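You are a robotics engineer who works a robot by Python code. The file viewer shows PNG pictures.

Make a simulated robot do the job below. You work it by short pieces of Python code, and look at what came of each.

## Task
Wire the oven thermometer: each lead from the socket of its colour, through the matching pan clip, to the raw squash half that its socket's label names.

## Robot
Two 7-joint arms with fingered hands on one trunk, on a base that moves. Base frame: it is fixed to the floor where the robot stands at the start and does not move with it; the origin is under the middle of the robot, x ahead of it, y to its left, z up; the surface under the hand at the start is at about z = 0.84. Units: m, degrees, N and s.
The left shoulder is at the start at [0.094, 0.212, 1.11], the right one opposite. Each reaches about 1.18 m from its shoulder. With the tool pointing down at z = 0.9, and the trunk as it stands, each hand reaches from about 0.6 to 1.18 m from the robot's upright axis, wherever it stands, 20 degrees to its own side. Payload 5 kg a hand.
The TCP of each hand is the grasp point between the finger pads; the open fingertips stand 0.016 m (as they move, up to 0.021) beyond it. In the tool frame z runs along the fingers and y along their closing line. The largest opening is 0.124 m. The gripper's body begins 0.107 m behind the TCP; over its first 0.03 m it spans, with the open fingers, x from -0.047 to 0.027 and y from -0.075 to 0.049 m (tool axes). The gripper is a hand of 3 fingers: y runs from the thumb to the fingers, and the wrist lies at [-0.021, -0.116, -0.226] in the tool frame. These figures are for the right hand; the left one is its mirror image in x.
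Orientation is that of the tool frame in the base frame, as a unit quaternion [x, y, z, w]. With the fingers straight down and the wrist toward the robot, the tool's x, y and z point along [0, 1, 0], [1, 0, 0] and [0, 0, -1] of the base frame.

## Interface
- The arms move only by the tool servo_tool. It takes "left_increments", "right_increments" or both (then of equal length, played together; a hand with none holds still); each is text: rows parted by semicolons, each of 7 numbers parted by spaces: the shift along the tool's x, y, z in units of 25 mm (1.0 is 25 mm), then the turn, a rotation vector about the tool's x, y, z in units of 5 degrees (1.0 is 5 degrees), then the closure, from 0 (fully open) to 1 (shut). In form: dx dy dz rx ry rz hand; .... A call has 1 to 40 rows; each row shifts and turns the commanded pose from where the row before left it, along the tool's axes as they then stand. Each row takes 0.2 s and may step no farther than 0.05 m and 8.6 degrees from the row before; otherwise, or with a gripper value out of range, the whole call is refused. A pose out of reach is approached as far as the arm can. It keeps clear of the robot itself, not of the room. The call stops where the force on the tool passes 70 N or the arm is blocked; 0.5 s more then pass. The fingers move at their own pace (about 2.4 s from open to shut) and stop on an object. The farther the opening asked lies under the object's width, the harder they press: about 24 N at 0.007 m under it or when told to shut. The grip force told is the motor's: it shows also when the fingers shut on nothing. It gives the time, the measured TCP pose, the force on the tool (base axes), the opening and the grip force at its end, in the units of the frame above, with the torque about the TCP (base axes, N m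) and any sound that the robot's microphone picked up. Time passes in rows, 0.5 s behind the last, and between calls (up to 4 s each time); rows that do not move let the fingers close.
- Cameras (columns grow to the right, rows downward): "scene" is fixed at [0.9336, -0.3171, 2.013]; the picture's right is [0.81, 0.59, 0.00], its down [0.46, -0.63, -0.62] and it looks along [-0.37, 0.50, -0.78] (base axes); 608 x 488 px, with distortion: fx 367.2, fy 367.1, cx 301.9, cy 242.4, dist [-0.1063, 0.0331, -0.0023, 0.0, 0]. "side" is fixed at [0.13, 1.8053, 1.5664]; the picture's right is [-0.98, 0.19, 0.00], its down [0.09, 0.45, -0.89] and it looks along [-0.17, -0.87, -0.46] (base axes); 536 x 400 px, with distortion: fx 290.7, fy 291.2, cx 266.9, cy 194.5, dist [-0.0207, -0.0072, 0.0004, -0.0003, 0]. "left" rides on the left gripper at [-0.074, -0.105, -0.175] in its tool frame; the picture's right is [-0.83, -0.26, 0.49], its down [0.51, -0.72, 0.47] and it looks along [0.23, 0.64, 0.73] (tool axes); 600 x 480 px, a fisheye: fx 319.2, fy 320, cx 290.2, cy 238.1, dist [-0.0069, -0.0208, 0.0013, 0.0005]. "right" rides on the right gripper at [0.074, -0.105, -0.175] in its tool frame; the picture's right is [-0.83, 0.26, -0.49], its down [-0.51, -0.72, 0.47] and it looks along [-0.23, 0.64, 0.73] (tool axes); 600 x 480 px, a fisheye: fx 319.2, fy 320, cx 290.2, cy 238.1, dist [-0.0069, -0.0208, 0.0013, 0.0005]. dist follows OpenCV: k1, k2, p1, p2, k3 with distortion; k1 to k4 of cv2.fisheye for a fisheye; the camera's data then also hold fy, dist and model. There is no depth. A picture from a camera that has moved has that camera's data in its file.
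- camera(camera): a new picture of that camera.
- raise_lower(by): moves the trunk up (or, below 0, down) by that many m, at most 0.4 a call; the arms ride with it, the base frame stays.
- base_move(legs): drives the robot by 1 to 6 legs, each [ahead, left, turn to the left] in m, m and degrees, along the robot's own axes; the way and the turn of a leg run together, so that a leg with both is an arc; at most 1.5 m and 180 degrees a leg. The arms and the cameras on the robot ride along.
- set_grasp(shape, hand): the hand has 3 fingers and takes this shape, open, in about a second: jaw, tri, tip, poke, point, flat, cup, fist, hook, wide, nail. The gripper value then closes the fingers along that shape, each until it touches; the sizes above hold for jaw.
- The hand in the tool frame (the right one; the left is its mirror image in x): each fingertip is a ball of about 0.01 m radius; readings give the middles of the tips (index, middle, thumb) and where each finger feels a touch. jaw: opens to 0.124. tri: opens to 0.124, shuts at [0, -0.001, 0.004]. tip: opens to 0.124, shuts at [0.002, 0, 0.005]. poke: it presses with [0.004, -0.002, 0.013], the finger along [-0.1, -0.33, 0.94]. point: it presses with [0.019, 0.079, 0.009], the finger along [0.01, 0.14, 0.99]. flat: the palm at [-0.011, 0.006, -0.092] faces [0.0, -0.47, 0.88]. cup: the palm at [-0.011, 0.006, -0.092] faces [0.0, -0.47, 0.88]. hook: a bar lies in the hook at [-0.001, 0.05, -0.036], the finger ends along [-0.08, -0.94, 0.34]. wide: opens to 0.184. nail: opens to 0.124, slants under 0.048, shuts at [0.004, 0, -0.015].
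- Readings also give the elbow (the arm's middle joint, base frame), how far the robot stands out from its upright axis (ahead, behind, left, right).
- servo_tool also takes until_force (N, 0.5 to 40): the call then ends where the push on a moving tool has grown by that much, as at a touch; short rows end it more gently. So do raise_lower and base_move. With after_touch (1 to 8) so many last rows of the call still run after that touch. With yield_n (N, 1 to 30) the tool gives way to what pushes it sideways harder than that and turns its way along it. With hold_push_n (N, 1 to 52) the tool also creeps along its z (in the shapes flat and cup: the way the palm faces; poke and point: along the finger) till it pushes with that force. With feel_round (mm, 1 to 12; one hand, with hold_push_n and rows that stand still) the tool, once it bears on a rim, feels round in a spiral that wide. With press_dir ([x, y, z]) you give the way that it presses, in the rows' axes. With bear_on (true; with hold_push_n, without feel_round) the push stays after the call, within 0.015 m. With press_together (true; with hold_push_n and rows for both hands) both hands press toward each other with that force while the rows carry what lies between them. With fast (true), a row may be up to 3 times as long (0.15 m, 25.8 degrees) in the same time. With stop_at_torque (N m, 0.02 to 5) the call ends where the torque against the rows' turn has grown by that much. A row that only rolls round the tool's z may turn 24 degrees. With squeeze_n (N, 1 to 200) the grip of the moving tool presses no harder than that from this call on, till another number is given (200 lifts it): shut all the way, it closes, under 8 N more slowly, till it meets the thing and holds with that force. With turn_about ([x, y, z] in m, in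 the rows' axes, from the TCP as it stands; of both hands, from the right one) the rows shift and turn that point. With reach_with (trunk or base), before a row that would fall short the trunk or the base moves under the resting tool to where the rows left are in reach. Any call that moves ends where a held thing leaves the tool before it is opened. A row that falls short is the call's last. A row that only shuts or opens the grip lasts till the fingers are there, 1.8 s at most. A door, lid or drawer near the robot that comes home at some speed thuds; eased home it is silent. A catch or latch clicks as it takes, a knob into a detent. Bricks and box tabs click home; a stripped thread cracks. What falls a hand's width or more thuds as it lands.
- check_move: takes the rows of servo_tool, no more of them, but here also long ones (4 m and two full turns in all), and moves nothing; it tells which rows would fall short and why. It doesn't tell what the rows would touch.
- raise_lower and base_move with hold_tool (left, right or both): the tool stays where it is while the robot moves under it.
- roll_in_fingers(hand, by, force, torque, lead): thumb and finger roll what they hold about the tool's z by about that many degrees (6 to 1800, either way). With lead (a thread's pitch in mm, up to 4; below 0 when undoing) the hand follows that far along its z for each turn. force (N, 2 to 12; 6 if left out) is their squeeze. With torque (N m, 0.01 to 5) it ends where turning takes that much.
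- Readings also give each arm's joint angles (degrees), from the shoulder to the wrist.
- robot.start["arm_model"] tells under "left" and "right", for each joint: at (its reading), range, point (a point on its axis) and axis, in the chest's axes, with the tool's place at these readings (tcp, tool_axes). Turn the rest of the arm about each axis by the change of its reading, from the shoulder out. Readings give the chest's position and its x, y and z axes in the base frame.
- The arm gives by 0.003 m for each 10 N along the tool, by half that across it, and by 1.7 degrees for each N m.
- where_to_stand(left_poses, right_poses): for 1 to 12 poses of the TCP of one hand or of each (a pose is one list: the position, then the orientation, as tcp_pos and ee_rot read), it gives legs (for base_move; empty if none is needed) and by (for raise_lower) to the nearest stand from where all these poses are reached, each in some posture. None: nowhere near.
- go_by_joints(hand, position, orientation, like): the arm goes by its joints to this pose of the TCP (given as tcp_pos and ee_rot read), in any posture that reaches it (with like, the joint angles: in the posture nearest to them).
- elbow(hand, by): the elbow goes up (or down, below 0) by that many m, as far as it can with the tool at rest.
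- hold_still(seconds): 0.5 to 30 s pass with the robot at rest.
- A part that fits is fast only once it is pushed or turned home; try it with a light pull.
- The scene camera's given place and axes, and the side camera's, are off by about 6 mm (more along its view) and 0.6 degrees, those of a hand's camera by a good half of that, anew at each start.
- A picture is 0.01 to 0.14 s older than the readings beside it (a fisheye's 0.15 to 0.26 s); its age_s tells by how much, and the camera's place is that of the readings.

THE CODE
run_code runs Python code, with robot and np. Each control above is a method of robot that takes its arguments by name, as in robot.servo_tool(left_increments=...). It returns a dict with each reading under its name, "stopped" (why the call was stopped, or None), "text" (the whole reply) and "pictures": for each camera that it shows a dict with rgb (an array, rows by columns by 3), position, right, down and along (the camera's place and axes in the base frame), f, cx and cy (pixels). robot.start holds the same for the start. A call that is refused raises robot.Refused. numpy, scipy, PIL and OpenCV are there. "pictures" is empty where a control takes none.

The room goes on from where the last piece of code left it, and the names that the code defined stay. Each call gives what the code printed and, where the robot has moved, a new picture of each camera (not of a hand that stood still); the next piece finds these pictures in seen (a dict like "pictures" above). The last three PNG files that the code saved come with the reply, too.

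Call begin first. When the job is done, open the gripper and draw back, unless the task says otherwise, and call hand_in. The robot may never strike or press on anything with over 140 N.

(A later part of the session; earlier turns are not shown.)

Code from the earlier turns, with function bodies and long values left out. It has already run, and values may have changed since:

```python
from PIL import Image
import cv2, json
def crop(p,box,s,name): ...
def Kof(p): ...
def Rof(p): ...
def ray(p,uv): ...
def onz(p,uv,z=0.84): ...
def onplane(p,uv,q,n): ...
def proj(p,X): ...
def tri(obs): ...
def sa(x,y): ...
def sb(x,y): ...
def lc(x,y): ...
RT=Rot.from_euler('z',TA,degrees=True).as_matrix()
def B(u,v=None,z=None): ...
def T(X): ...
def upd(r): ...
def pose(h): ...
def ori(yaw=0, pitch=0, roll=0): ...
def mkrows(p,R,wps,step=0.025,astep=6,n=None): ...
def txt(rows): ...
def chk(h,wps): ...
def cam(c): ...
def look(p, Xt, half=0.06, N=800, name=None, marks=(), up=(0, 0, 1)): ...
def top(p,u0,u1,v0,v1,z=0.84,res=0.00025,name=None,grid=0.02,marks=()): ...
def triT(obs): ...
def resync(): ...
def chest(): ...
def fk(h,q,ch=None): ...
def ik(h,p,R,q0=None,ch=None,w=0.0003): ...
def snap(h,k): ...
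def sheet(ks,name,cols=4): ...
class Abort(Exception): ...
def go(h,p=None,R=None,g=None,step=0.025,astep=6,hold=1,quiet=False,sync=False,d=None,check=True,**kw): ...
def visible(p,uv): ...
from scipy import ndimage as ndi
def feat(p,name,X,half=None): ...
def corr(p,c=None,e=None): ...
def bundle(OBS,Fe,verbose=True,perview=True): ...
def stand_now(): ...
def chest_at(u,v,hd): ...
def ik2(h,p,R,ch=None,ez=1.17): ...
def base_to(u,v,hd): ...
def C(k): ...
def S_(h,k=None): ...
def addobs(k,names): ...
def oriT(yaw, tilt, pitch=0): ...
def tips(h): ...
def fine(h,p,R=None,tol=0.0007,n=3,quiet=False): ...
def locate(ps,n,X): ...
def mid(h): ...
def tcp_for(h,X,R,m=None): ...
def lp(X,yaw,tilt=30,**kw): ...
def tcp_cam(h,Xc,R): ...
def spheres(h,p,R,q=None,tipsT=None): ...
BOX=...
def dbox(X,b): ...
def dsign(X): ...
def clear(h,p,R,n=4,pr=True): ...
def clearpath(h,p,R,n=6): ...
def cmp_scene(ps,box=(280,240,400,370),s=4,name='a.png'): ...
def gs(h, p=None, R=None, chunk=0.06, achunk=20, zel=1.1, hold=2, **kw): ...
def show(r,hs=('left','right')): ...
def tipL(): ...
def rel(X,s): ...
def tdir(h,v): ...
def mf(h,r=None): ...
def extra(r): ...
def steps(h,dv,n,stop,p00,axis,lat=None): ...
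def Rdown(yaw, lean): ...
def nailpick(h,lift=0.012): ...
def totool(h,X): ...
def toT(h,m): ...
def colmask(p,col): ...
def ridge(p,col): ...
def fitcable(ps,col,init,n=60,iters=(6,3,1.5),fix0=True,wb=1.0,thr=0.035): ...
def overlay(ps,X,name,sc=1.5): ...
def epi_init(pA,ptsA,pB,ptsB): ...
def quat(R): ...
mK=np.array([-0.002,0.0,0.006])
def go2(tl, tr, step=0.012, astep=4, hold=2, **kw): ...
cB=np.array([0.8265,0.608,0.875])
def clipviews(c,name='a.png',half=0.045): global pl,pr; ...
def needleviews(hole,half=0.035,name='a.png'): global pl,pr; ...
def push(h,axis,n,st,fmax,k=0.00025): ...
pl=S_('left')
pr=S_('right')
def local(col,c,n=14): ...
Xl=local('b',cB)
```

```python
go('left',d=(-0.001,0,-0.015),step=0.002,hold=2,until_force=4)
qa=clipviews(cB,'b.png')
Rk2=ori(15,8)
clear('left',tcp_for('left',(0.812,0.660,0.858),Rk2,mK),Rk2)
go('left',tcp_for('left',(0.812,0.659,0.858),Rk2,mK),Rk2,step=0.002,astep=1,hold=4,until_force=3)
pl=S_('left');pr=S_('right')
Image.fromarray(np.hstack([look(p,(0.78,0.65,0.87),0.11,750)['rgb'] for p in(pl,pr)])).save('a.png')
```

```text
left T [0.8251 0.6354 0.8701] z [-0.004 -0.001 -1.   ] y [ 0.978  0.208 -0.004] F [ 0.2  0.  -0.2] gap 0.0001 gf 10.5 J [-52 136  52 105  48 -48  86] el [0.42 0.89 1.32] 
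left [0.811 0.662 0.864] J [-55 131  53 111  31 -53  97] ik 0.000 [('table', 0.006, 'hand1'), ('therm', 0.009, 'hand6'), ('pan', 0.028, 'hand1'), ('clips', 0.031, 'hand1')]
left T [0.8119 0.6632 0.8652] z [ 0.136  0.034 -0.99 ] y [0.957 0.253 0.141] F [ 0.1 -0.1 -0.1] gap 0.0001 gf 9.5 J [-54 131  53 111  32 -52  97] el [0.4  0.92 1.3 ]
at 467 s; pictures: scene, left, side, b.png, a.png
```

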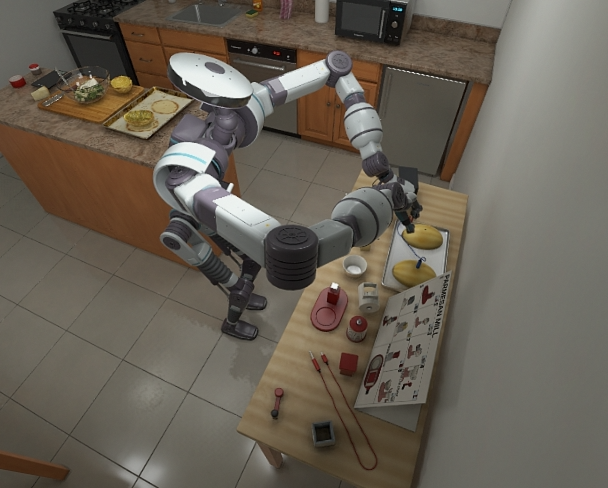

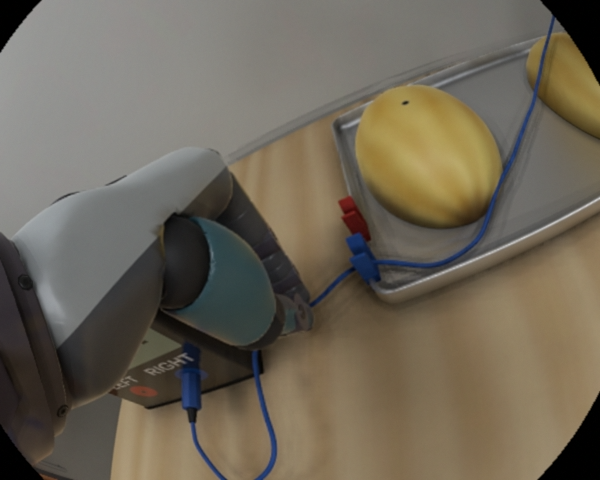

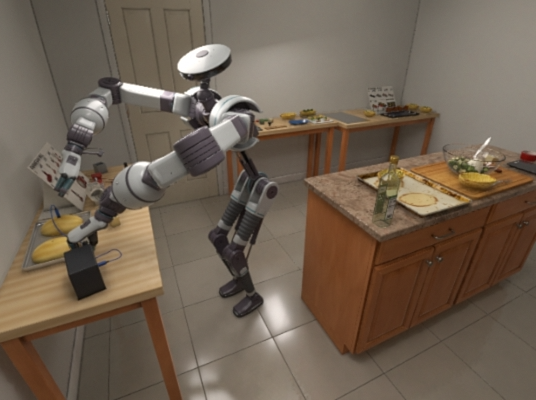

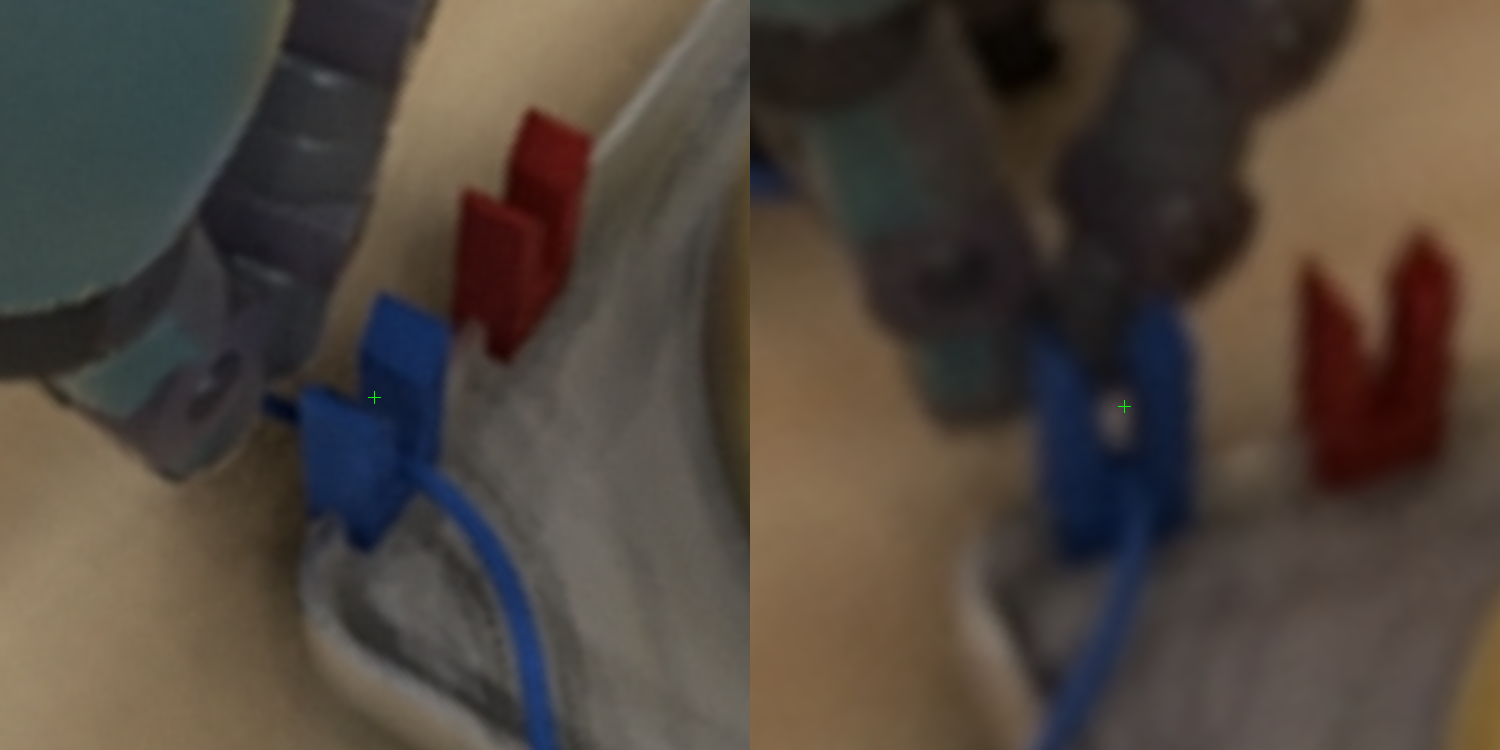

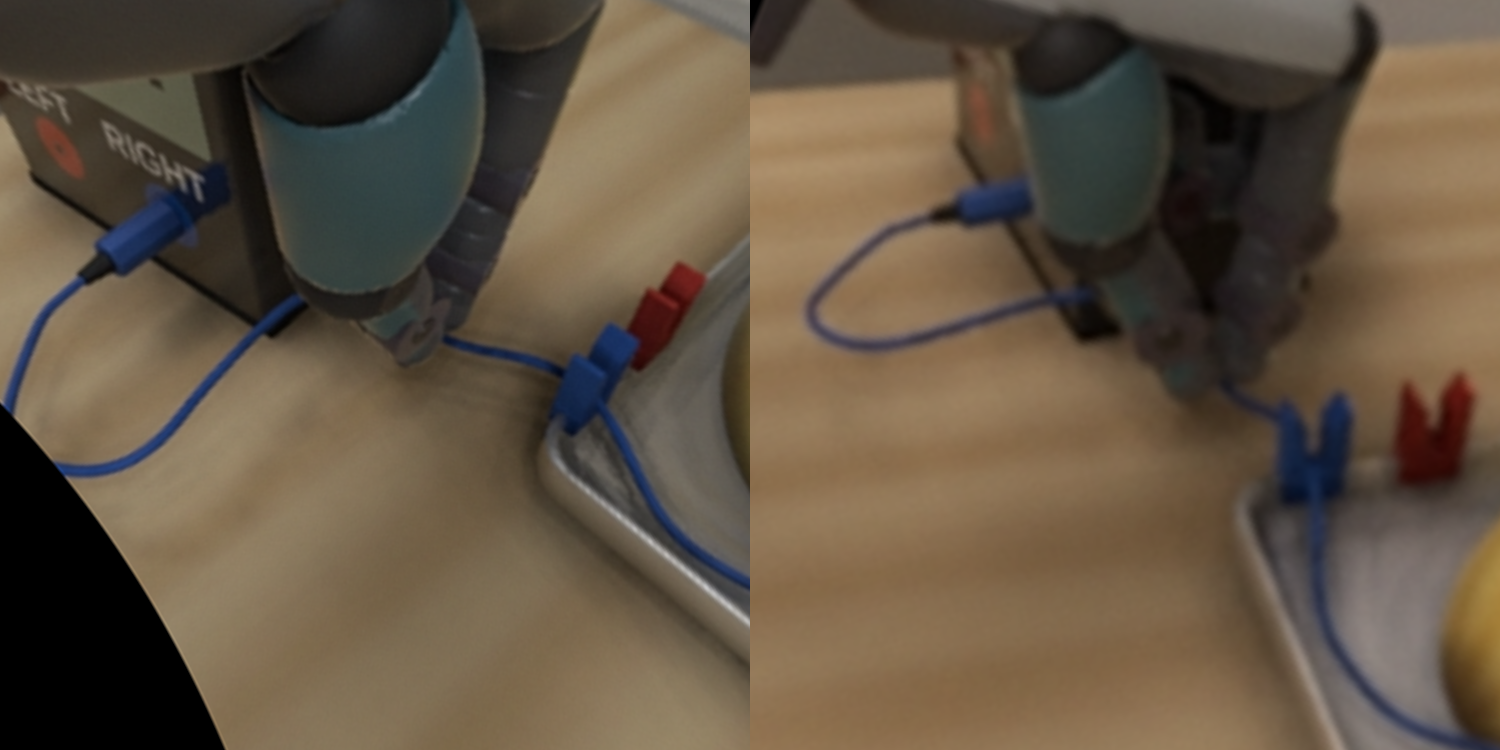

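```python
BOX['therm']=((0.7985,0.7785,0.894),(0.04,0.07,0.053),12)
Rk3=ori(42,12)
print(clearpath('left',tcp_for('left',(0.792,0.648,0.858),Rk3,mK),Rk3))
go('left',tcp_for('left',(0.792,0.648,0.858),Rk3,mK),Rk3,step=0.002,astep=2,hold=3,until_force=3)
r=go('left',g=0.78,hold=10,squeeze_n=200)
pl=S_('left');pr=S_('right')
Image.fromarray(np.hstack([look(p,(0.79,0.65,0.86),0.08,750)['rgb'] for p in(pl,pr)])).save('a.png')
```

```text
left [0.79  0.649 0.864] J [-58 138  56 113  34 -81 121] ik 0.000 [('table', 0.005, 'hand1'), ('therm', 0.012, 'hand3'), ('pan', 0.018, 'hand1'), ('clips', 0.028, 'hand1')]
[0.007, 0.007, 0.006, 0.006, 0.005, 0.005]
left T [0.789  0.6501 0.8652] z [ 0.152  0.139 -0.979] y [0.726 0.656 0.206] F [ 0.4 -0.1  0.2] gap 0.0001 gf 9.8 J [-56 139  54 113  35 -80 122] el [0.45 0.87 1.29] 
left T [0.7892 0.6501 0.8652] z [ 0.154  0.138 -0.978] y [0.727 0.655 0.206] F [-0.1  0.  -0. ] gap 0.0276 gf 0.0 J [-56 139  54 113  35 -80 122] el [0.45 0.87 1.29]
at 474 s; pictures: scene, left, side, a.png
```

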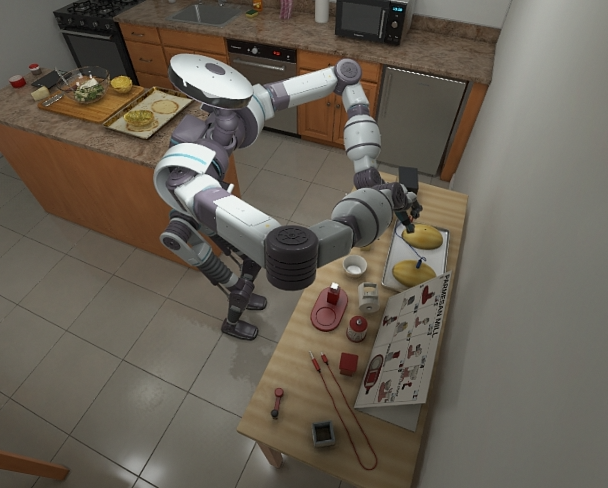

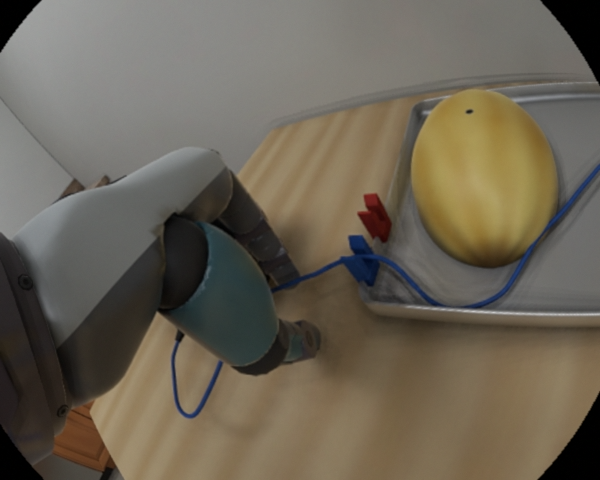

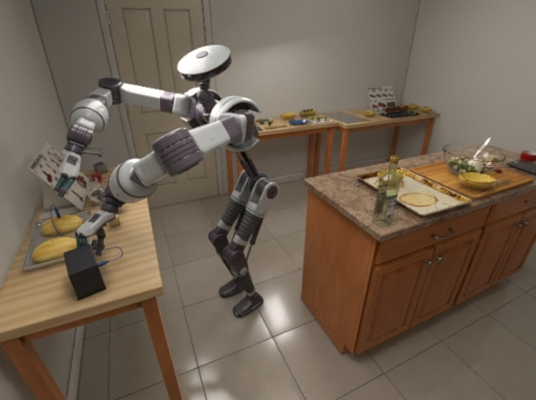

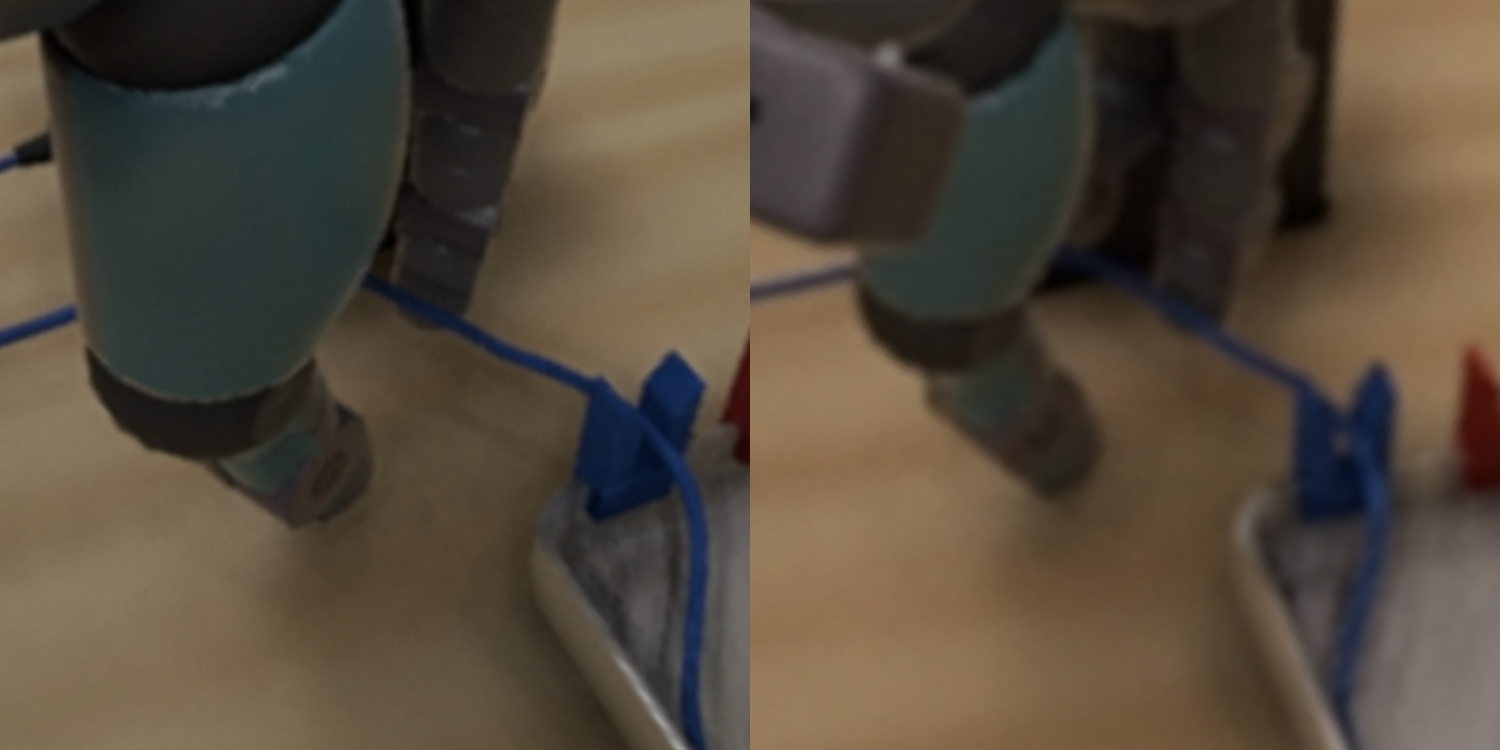

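```python
def big(ps,name,sc=1.5): Image.fromarray(np.hstack([cv2.resize(p['rgb'],None,fx=sc,fy=sc,interpolation=cv2.INTER_CUBIC) for p in ps])).save(name)
big([pl,pr],'a.png');print(tips('left'))
qa=look(pl,(0.79,0.65,0.86),0.08,750);qb=look(pr,(0.79,0.65,0.86),0.08,750)
A=[(370,283),(440,318),(510,355),(590,385),(640,425),(685,475),(700,560),(692,700)]
Bp=[(315,255),(370,277),(440,318),(500,358),(560,385),(610,440),(630,500),(612,600),(592,700)]
print(epi_init(qa,A,qb,Bp)[::3])
```

```text
[[0.8088 0.6653 0.8657]
 [0.7696 0.6487 0.9191]
 [0.7718 0.6345 0.8568]]
[[0.8099 0.7077 0.8337]
 [0.8225 0.7081 0.8221]
 [0.8237 0.6831 0.8352]
 [0.8172 0.6485 0.861 ]
 [0.8083 0.6167 0.888 ]
 [0.8146 0.6118 0.8865]
 [0.8272 0.6157 0.8707]
 [0.829  0.6063 0.8711]
 [0.8267 0.5938 0.8761]
 [0.8269 0.5883 0.8704]
 [0.8232 0.5799 0.8698]
 [0.8206 0.5746 0.8647]
 [0.8179 0.5693 0.8598]
 [0.8152 0.564  0.855 ]]
at 474 s; pictures: a.png
```

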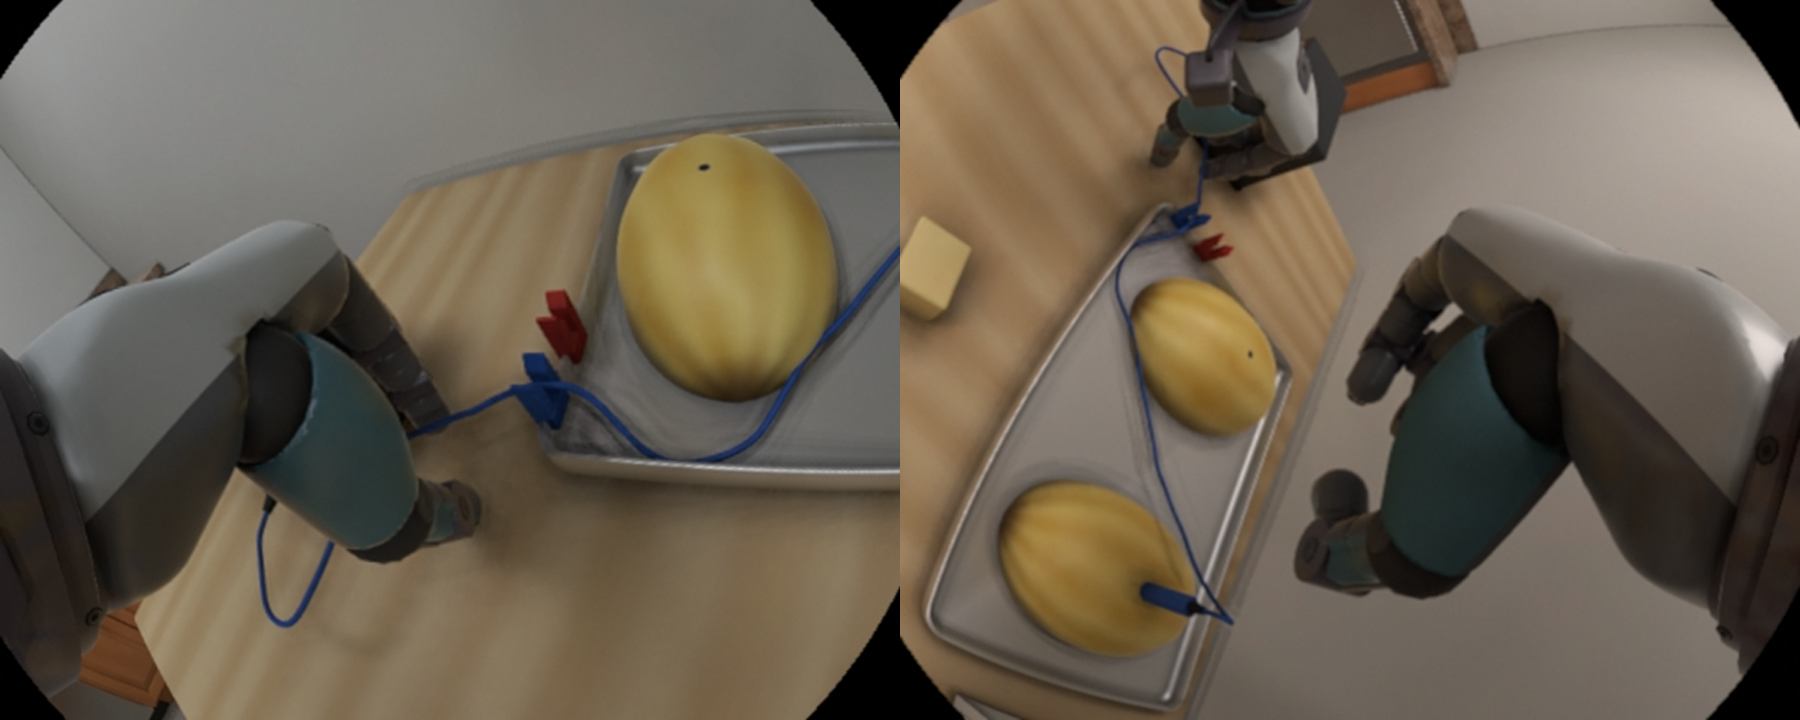

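```python
print(clearpath('left',T(pose('left')[0])+[0.018,0,0],pose('left')[1],3))
go('left',d=(0.018,0,0),step=0.003,hold=5,until_force=2.5)
pl=S_('left');pr=S_('right')
Image.fromarray(np.hstack([look(p,(0.80,0.65,0.86),0.07,750)['rgb'] for p in(pl,pr)])).save('a.png')
```

```text
left [0.807 0.65  0.865] J [-56 140  54 111  36 -79 121] ik 0.000 [('table', 0.006, 'hand1'), ('pan', 0.009, 'hand1'), ('therm', 0.014, 'hand3'), ('clips', 0.015, 'hand1')]
[0.006, 0.006, 0.006]
left T [0.8077 0.6485 0.864 ] z [ 0.154  0.138 -0.978] y [0.727 0.655 0.206] F [0.1 0.2 0. ] gap 0.0276 gf 0.0 J [-56 140  54 111  36 -79 121] el [0.46 0.87 1.29]
at 476 s; pictures: scene, left, side, a.png
```

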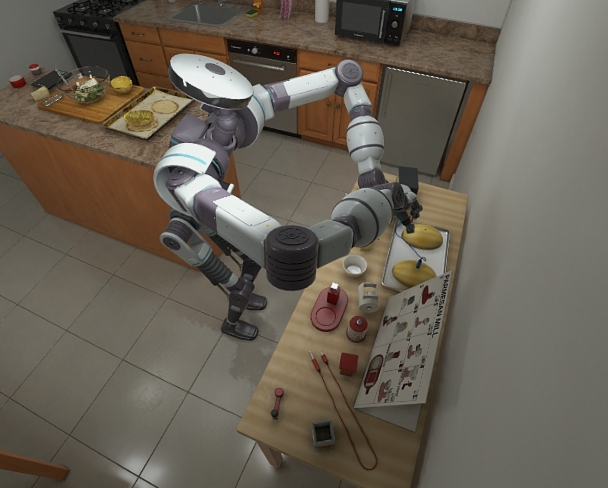

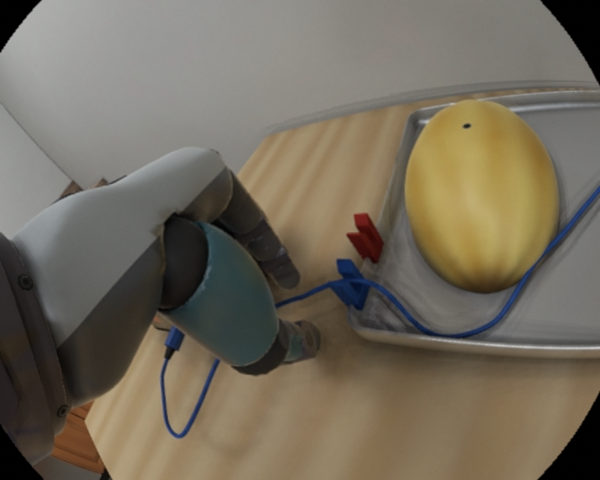

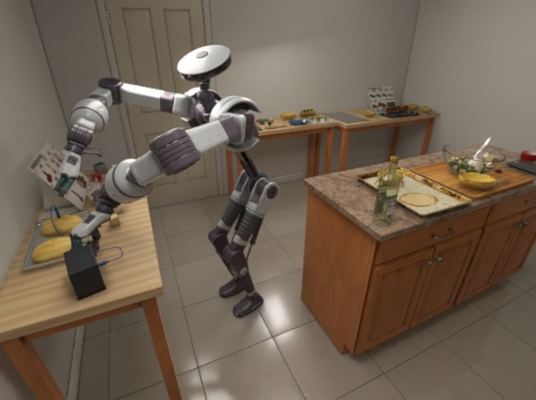

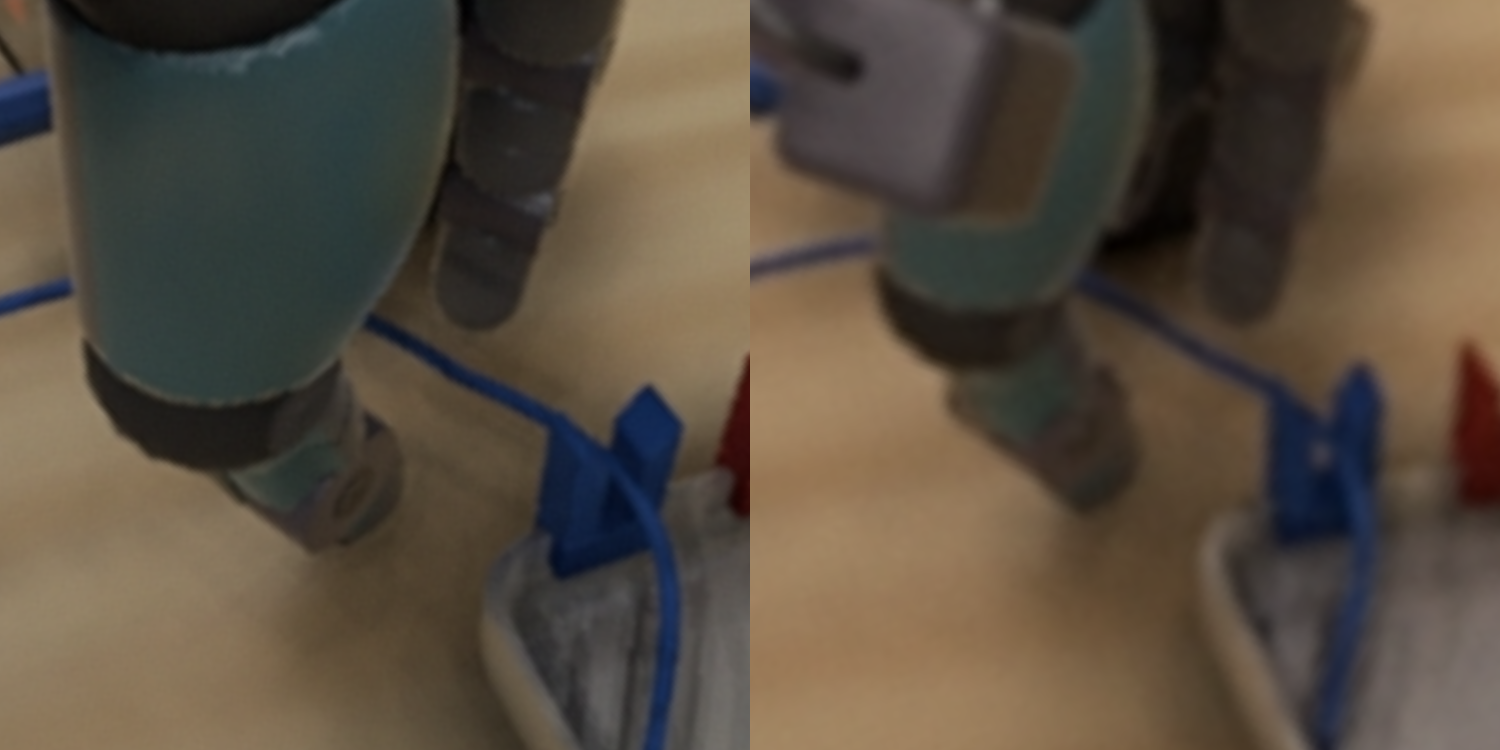

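```python
go('left',d=(-0.004,-0.002,0.07),step=0.005,hold=2)
go('left',(0.76,0.76,1.02),ori(-10,10),hold=4);pl1=S_('left')
go('left',(0.78,0.62,0.99),ori(20,20),hold=4);pl2=S_('left');pr=S_('right')
big([pl1,pl2],'a.png');
Image.fromarray(np.hstack([look(p,cB+[0,0,0.005],0.04,600,marks=[cB])['vis'] for p in(pl1,pl2,pr)])).save('b.png')
```

```text
left T [0.8043 0.6484 0.9358] z [ 0.154  0.138 -0.978] y [0.727 0.655 0.206] F [-0.1  0.   0.7] gap 0.0276 gf 0.1 J [-50 138  56 114  41 -81 117] el [0.44 0.88 1.33] 
left T [0.7608 0.7624 1.0222] z [ 0.171 -0.035 -0.985] y [ 0.97  -0.167  0.175] F [-0.1 -0.4  0.4] gap 0.0276 gf 0.0 J [-26 111  42 114  70 -31  36] el [0.22 0.98 1.34] 
left T [0.7811 0.622  0.991 ] z [ 0.321  0.114 -0.94 ] y [0.883 0.323 0.341] F [-0.1 -0.1  0.1] gap 0.0276 gf 0.1 J [-45 129  56 126  27 -72 105] el [0.38 0.92 1.33]
at 484 s; pictures: scene, left, side, a.png, b.png
```

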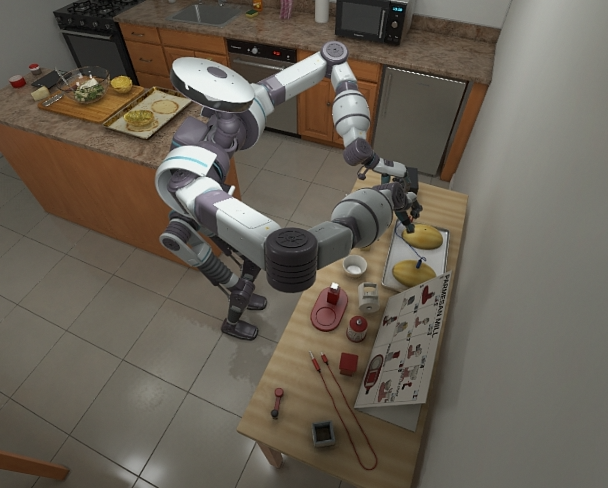

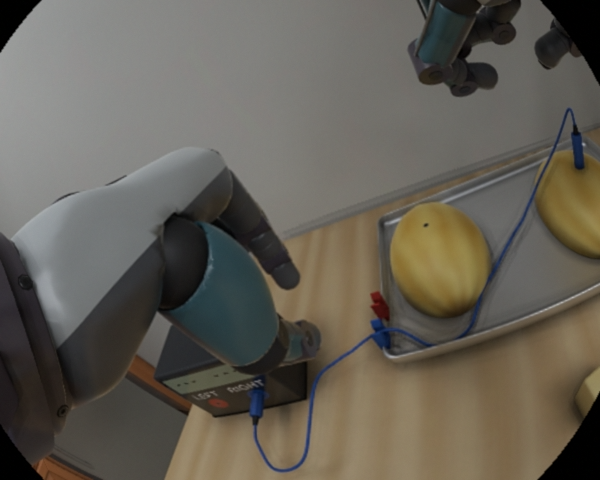

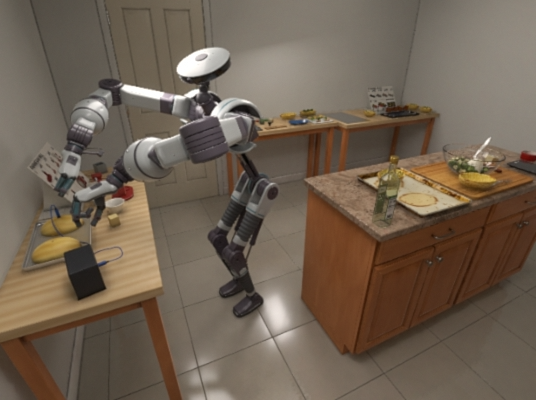

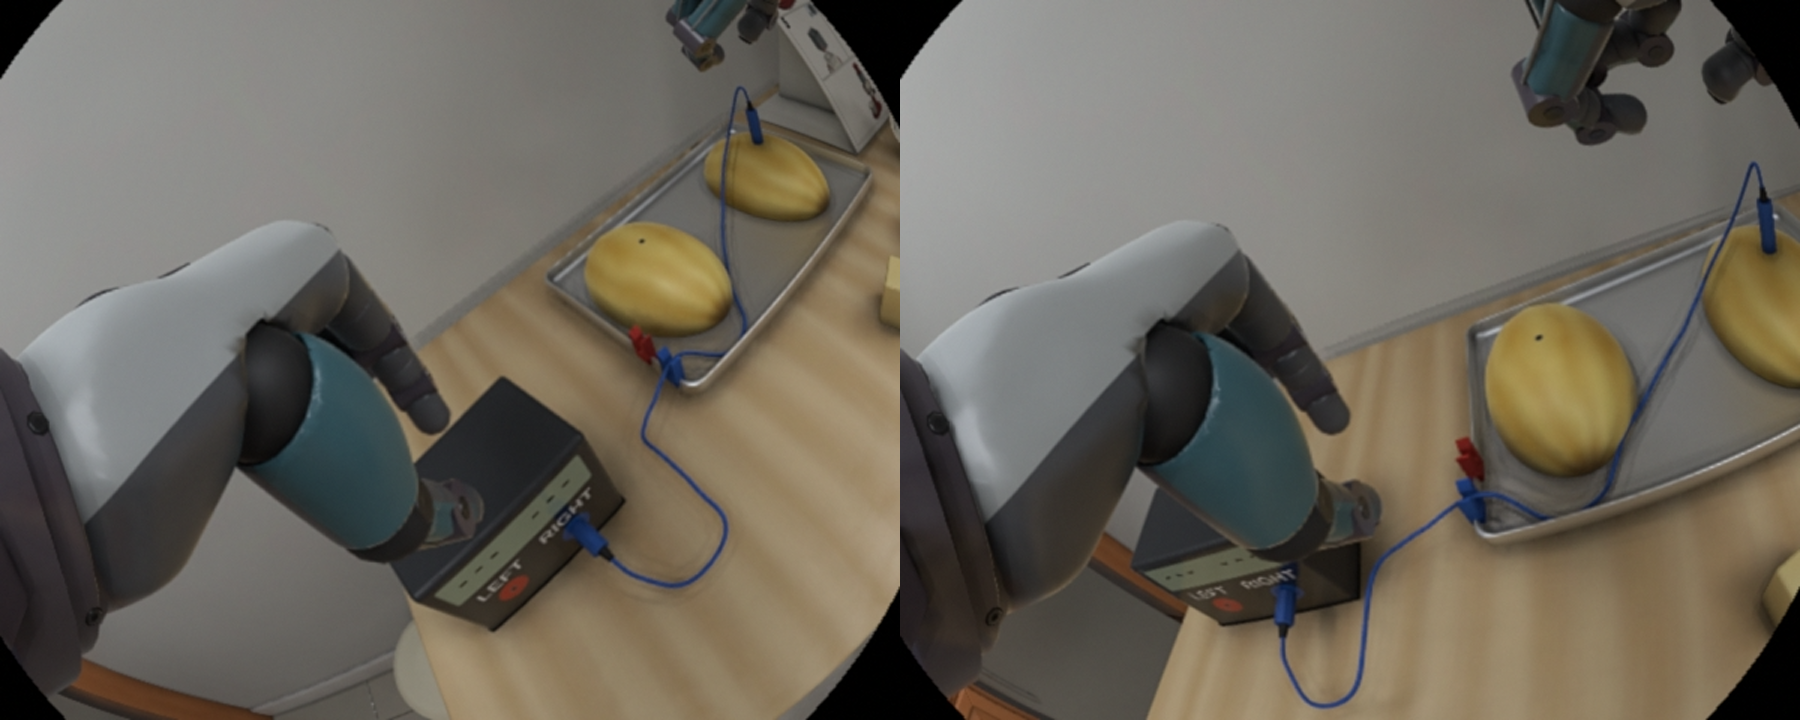

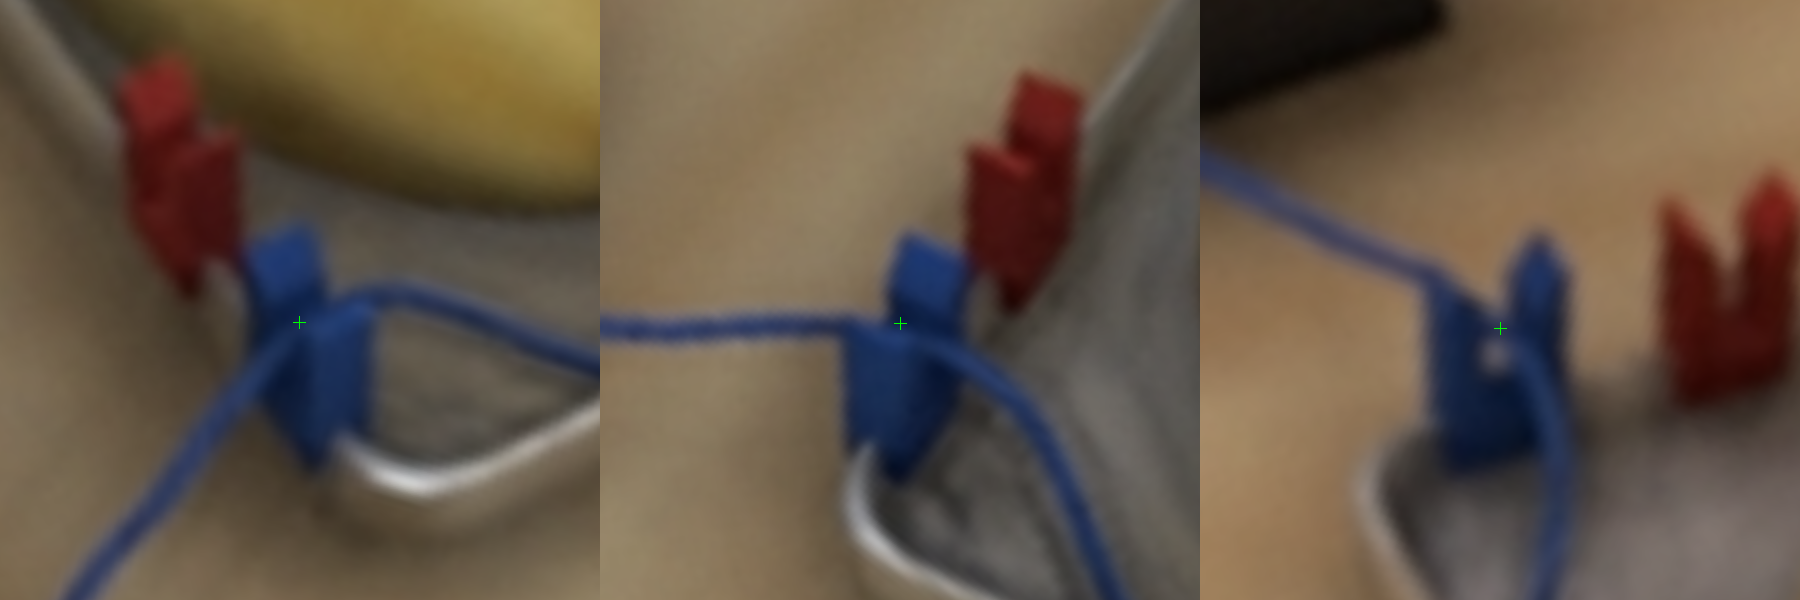

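```python
def ridge(p,col):
    d=colmask(p,col);d=d-ndi.grey_opening(d,size=(9,9))
    # hide clips and plugs of that colour
    m=np.zeros(d.shape,np.uint8)
    for c in MASKS[col]:
        pts=np.array([[c[0]+a,c[1]+b,z] for a in(-.010,.010) for b in(-.006,.006) for z in(0.855,0.889)])
        cv2.fillConvexPoly(m,cv2.convexHull(np.round(proj(p,pts@RT.T)).astype(np.int32)),1)
    return d*(1-m)
cR=np.array([0.8612,0.610,0.875]);MASKS={'b':[cB],'r':[cR]}
A=np.array([(613,561),(640,579),(675,586),(710,563),(726,525),(700,492),(660,455),(643,433),(652,400),(668,365),(690,353),(722,355),(745,330),(735,295),(724,240),(725,160),(735,95)])/1.5
Bp=(np.array([(1284,640),(1293,680),(1320,706),(1350,695),(1363,660),(1368,590),(1383,557),(1430,527),(1470,498),(1500,495),(1545,518),(1590,508),(1612,480),(1640,410),(1680,335),(1720,250),(1750,168)])-[900,0])/1.5
X0=epi_init(pl1,A,pl2,Bp);X,s=fitcable([pl1,pl2,pr],'b',X0,n=70)
for x,ss in list(zip(X,s))[::2]: print('%.3f'%ss,x)
overlay([pl1,pl2,pr],X,'a.png',1.0);XB=X.copy()
```

```text
0.000 [0.7269 0.7304 0.8753]
0.018 [0.7101 0.7234 0.8741]
0.037 [0.6955 0.713  0.871 ]
0.055 [0.6858 0.6981 0.8696]
0.073 [0.6852 0.6807 0.8744]
0.091 [0.6911 0.665  0.8812]
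0.110 [0.707  0.6582 0.8848]
0.128 [0.7252 0.659  0.8862]
0.146 [0.7433 0.6609 0.8869]
0.164 [0.7614 0.6629 0.8859]
0.183 [0.7791 0.6637 0.8815]
0.201 [0.795  0.658  0.8752]
0.219 [0.8066 0.6445 0.8719]
0.238 [0.8162 0.6289 0.8719]
0.256 [0.8245 0.6127 0.8724]
0.274 [0.8284 0.5953 0.8698]
0.292 [0.8236 0.5798 0.8619]
0.311 [0.816  0.5658 0.853 ]
0.329 [0.8141 0.5487 0.8476]
0.347 [0.8186 0.5312 0.8463]
0.365 [0.8301 0.5176 0.8487]
0.384 [0.8454 0.5084 0.8524]
0.402 [0.8605 0.4984 0.8543]
0.420 [0.875  0.4872 0.8545]
0.439 [0.8891 0.4756 0.8548]
0.457 [0.9025 0.4633 0.8564]
0.475 [0.9145 0.4499 0.8595]
0.493 [0.9249 0.4357 0.8644]
0.512 [0.9343 0.4222 0.8723]
0.530 [0.942  0.4092 0.8826]
0.548 [0.9478 0.3963 0.8941]
0.566 [0.9513 0.3832 0.9063]
0.585 [0.9527 0.3707 0.9196]
0.603 [0.9524 0.3598 0.9342]
0.621 [0.9501 0.3504 0.9498]
at 484 s; pictures: a.png
```

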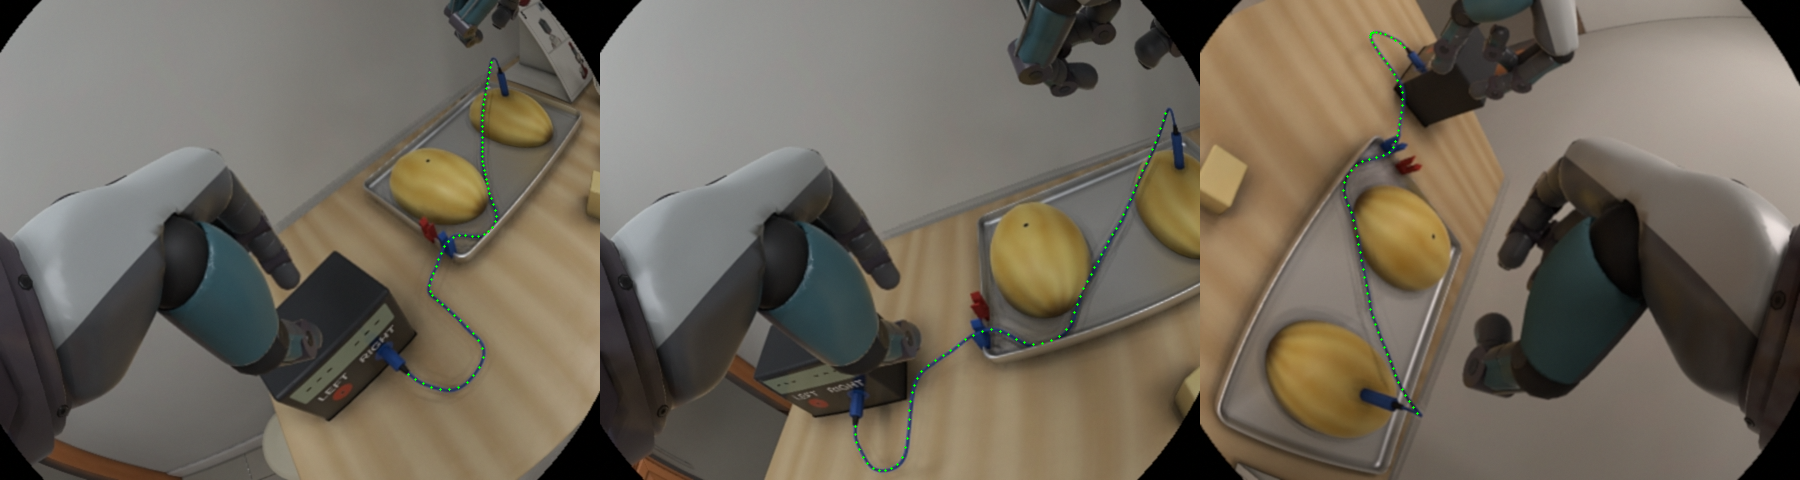

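```python
go('left',(0.70,0.90,1.10),ori(-20,5))
r=upd(robot.set_grasp(shape='tip',hand='right'))
gs('right',(0.80,0.20,1.15),ori(50,0),g=0.72,chunk=0.1)
gs('right',(0.76,-0.20,1.08),ori(30,0),chunk=0.1,hold=3);p1=S_('right')
gs('right',(0.84,-0.27,1.05),ori(60,0),chunk=0.1,hold=3);p2=S_('right')
top(p1,0.56,1.0,-0.42,0.08,z=0.845,res=0.0005,grid=0.02,name='a.png');top(p2,0.56,1.0,-0.42,0.08,z=0.845,res=0.0005,grid=0.02,name='b.png');
```

```text
left T [0.7008 0.9018 1.1   ] z [ 0.081 -0.033 -0.996] y [ 0.936 -0.341  0.088] F [-0.5  0.8  0.4] gap 0.0276 gf 0.1 J [-17 100  46 101 108 -49 -16] el [0.14 0.99 1.31] 
right T [0.7988 0.2015 1.1511] z [ 0.001 -0.003 -1.   ] y [ 0.65   0.76  -0.001] F [-0.2 -0.6  0.2] gap 0.0357 gf 0.1 J [ 148   64 -111  116   97  -55   13] el [ 0.49 -0.27  1.36] 
right T [ 0.756  -0.1977  1.0791] z [ 0.006  0.001 -1.   ] y [0.871 0.492 0.005] F [ 0.1 -0.4 -0.9] gap 0.0357 gf 0.0 J [ 144  101 -105  108   96  -66  -12] el [ 0.25 -0.38  1.21] 
right T [ 0.8361 -0.2703  1.0519] z [ 0.004 -0.002 -1.   ] y [0.509 0.861 0.001] F [ 0.4  0.1 -0.2] gap 0.0357 gf 0.1 J [ 138   86 -110   77  123  -73  -63] el [ 0.35 -0.35  1.26]
at 503 s; pictures: scene, right, left, side, a.png, b.png
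```

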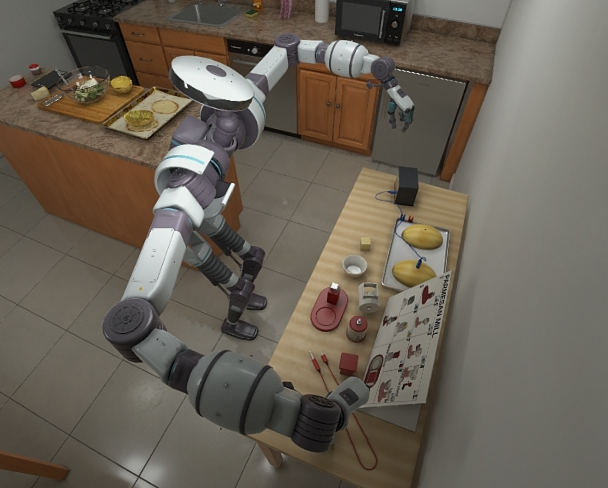

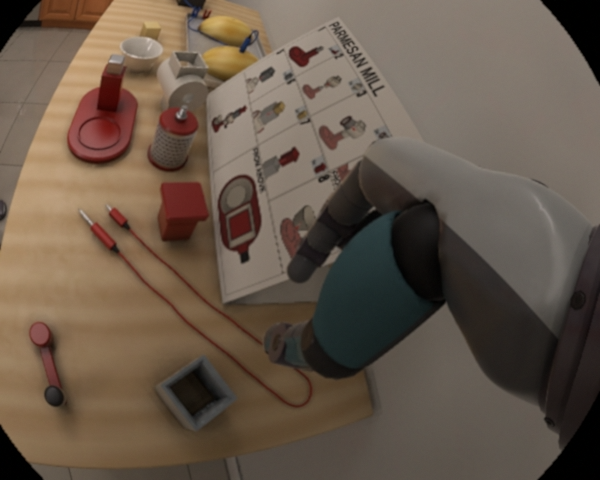

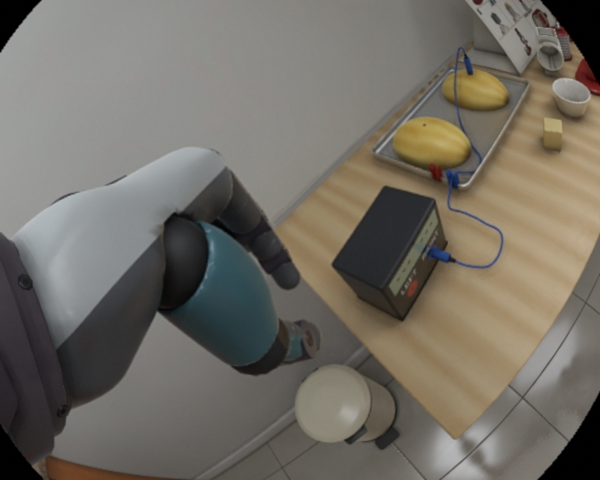

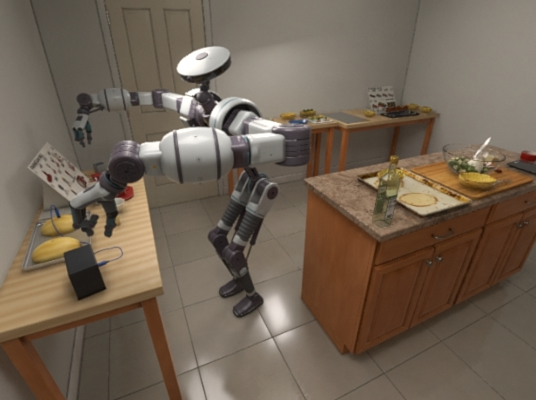

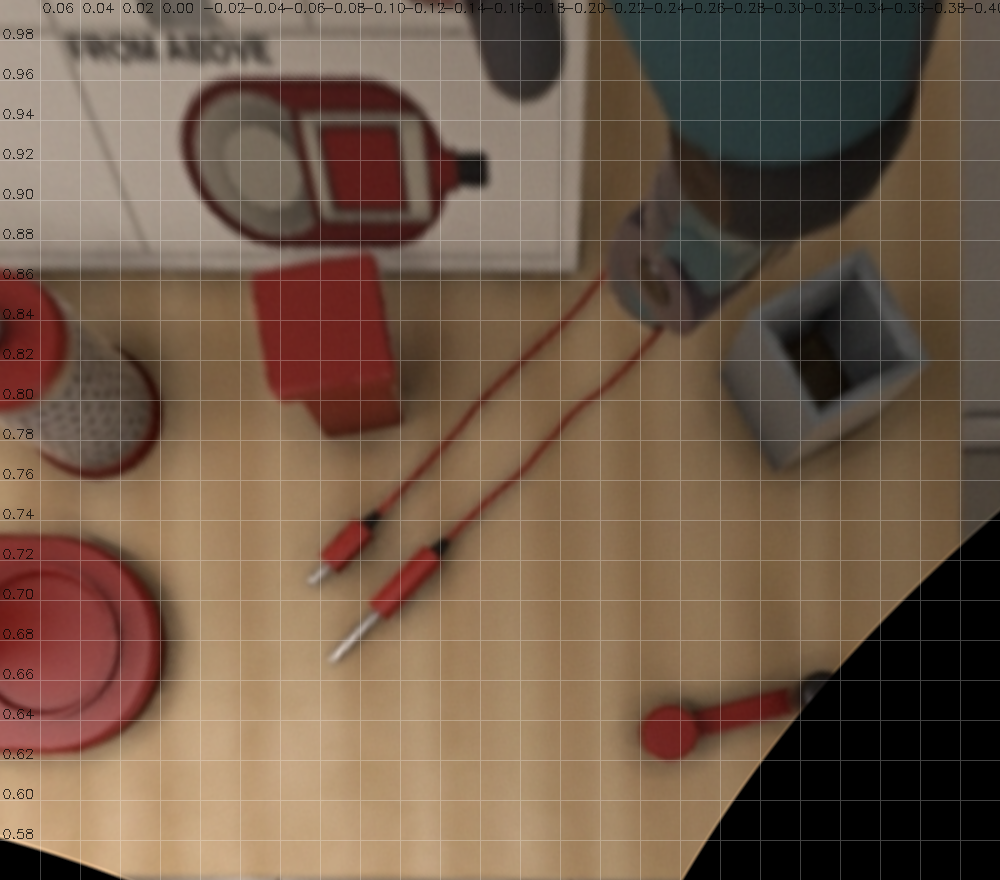

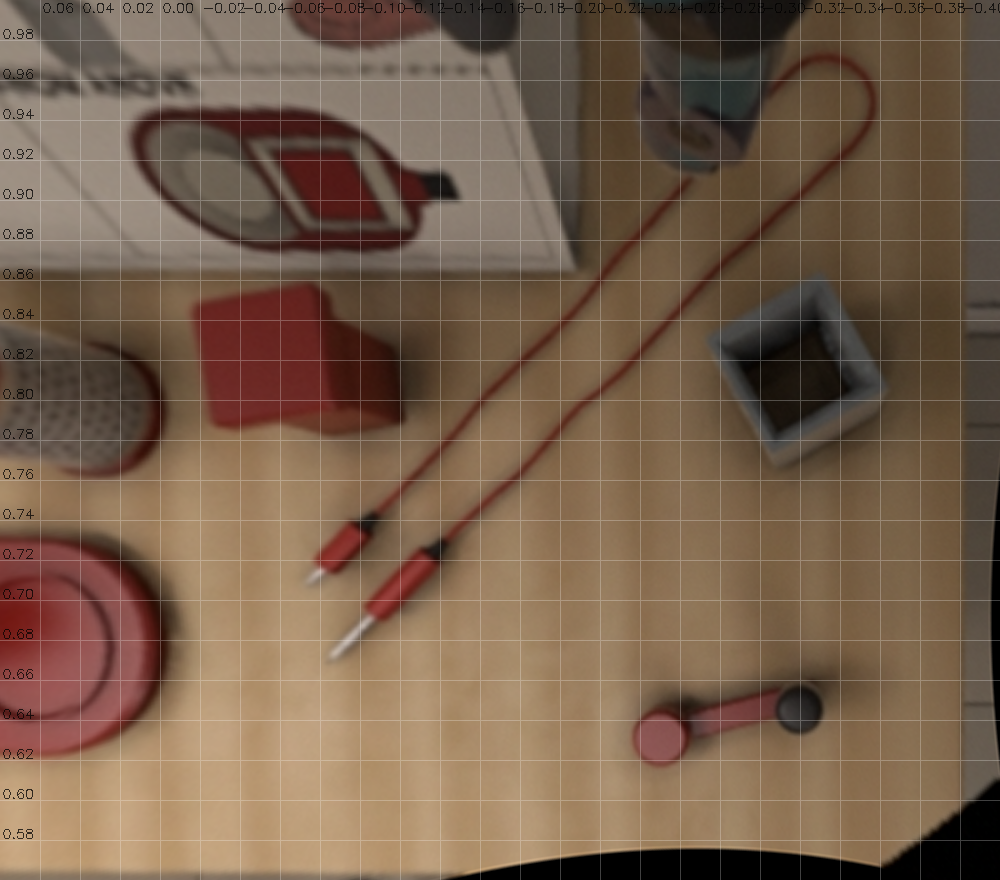

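```python
ps=S_('scene'); pr=S_('right'); pl=S_('left'); psd=S_('side')
big([ps,psd],'a.png')
big([pl,pr],'b.png')
top(pr,0.56,1.05,-0.42,0.08,z=0.845,res=0.0005,name='c.png')
```

```text
Traceback (most recent call last):
  File "code84", line 1, in <module>
    ps=S_('scene'); pr=S_('right'); pl=S_('left'); psd=S_('side')
  File "code17", line 4, in S_
    p=cam(h);p['hand']=h;p['pose']=pose(h);p['poses']={x:pose(x) for x in('left','right')}
                                   ~~~~^^^
  File "code3", line 14, in pose
    r=state['last']; return np.array(r[h+'_tcp_pos'],float),Rot.from_quat(r[h+'_ee_rot']).as_matrix()
                                     ~^^^^^^^^^^^^^^
KeyError: 'scene_tcp_pos'
at 503 s; pictures: none, as the robot has not moved
```

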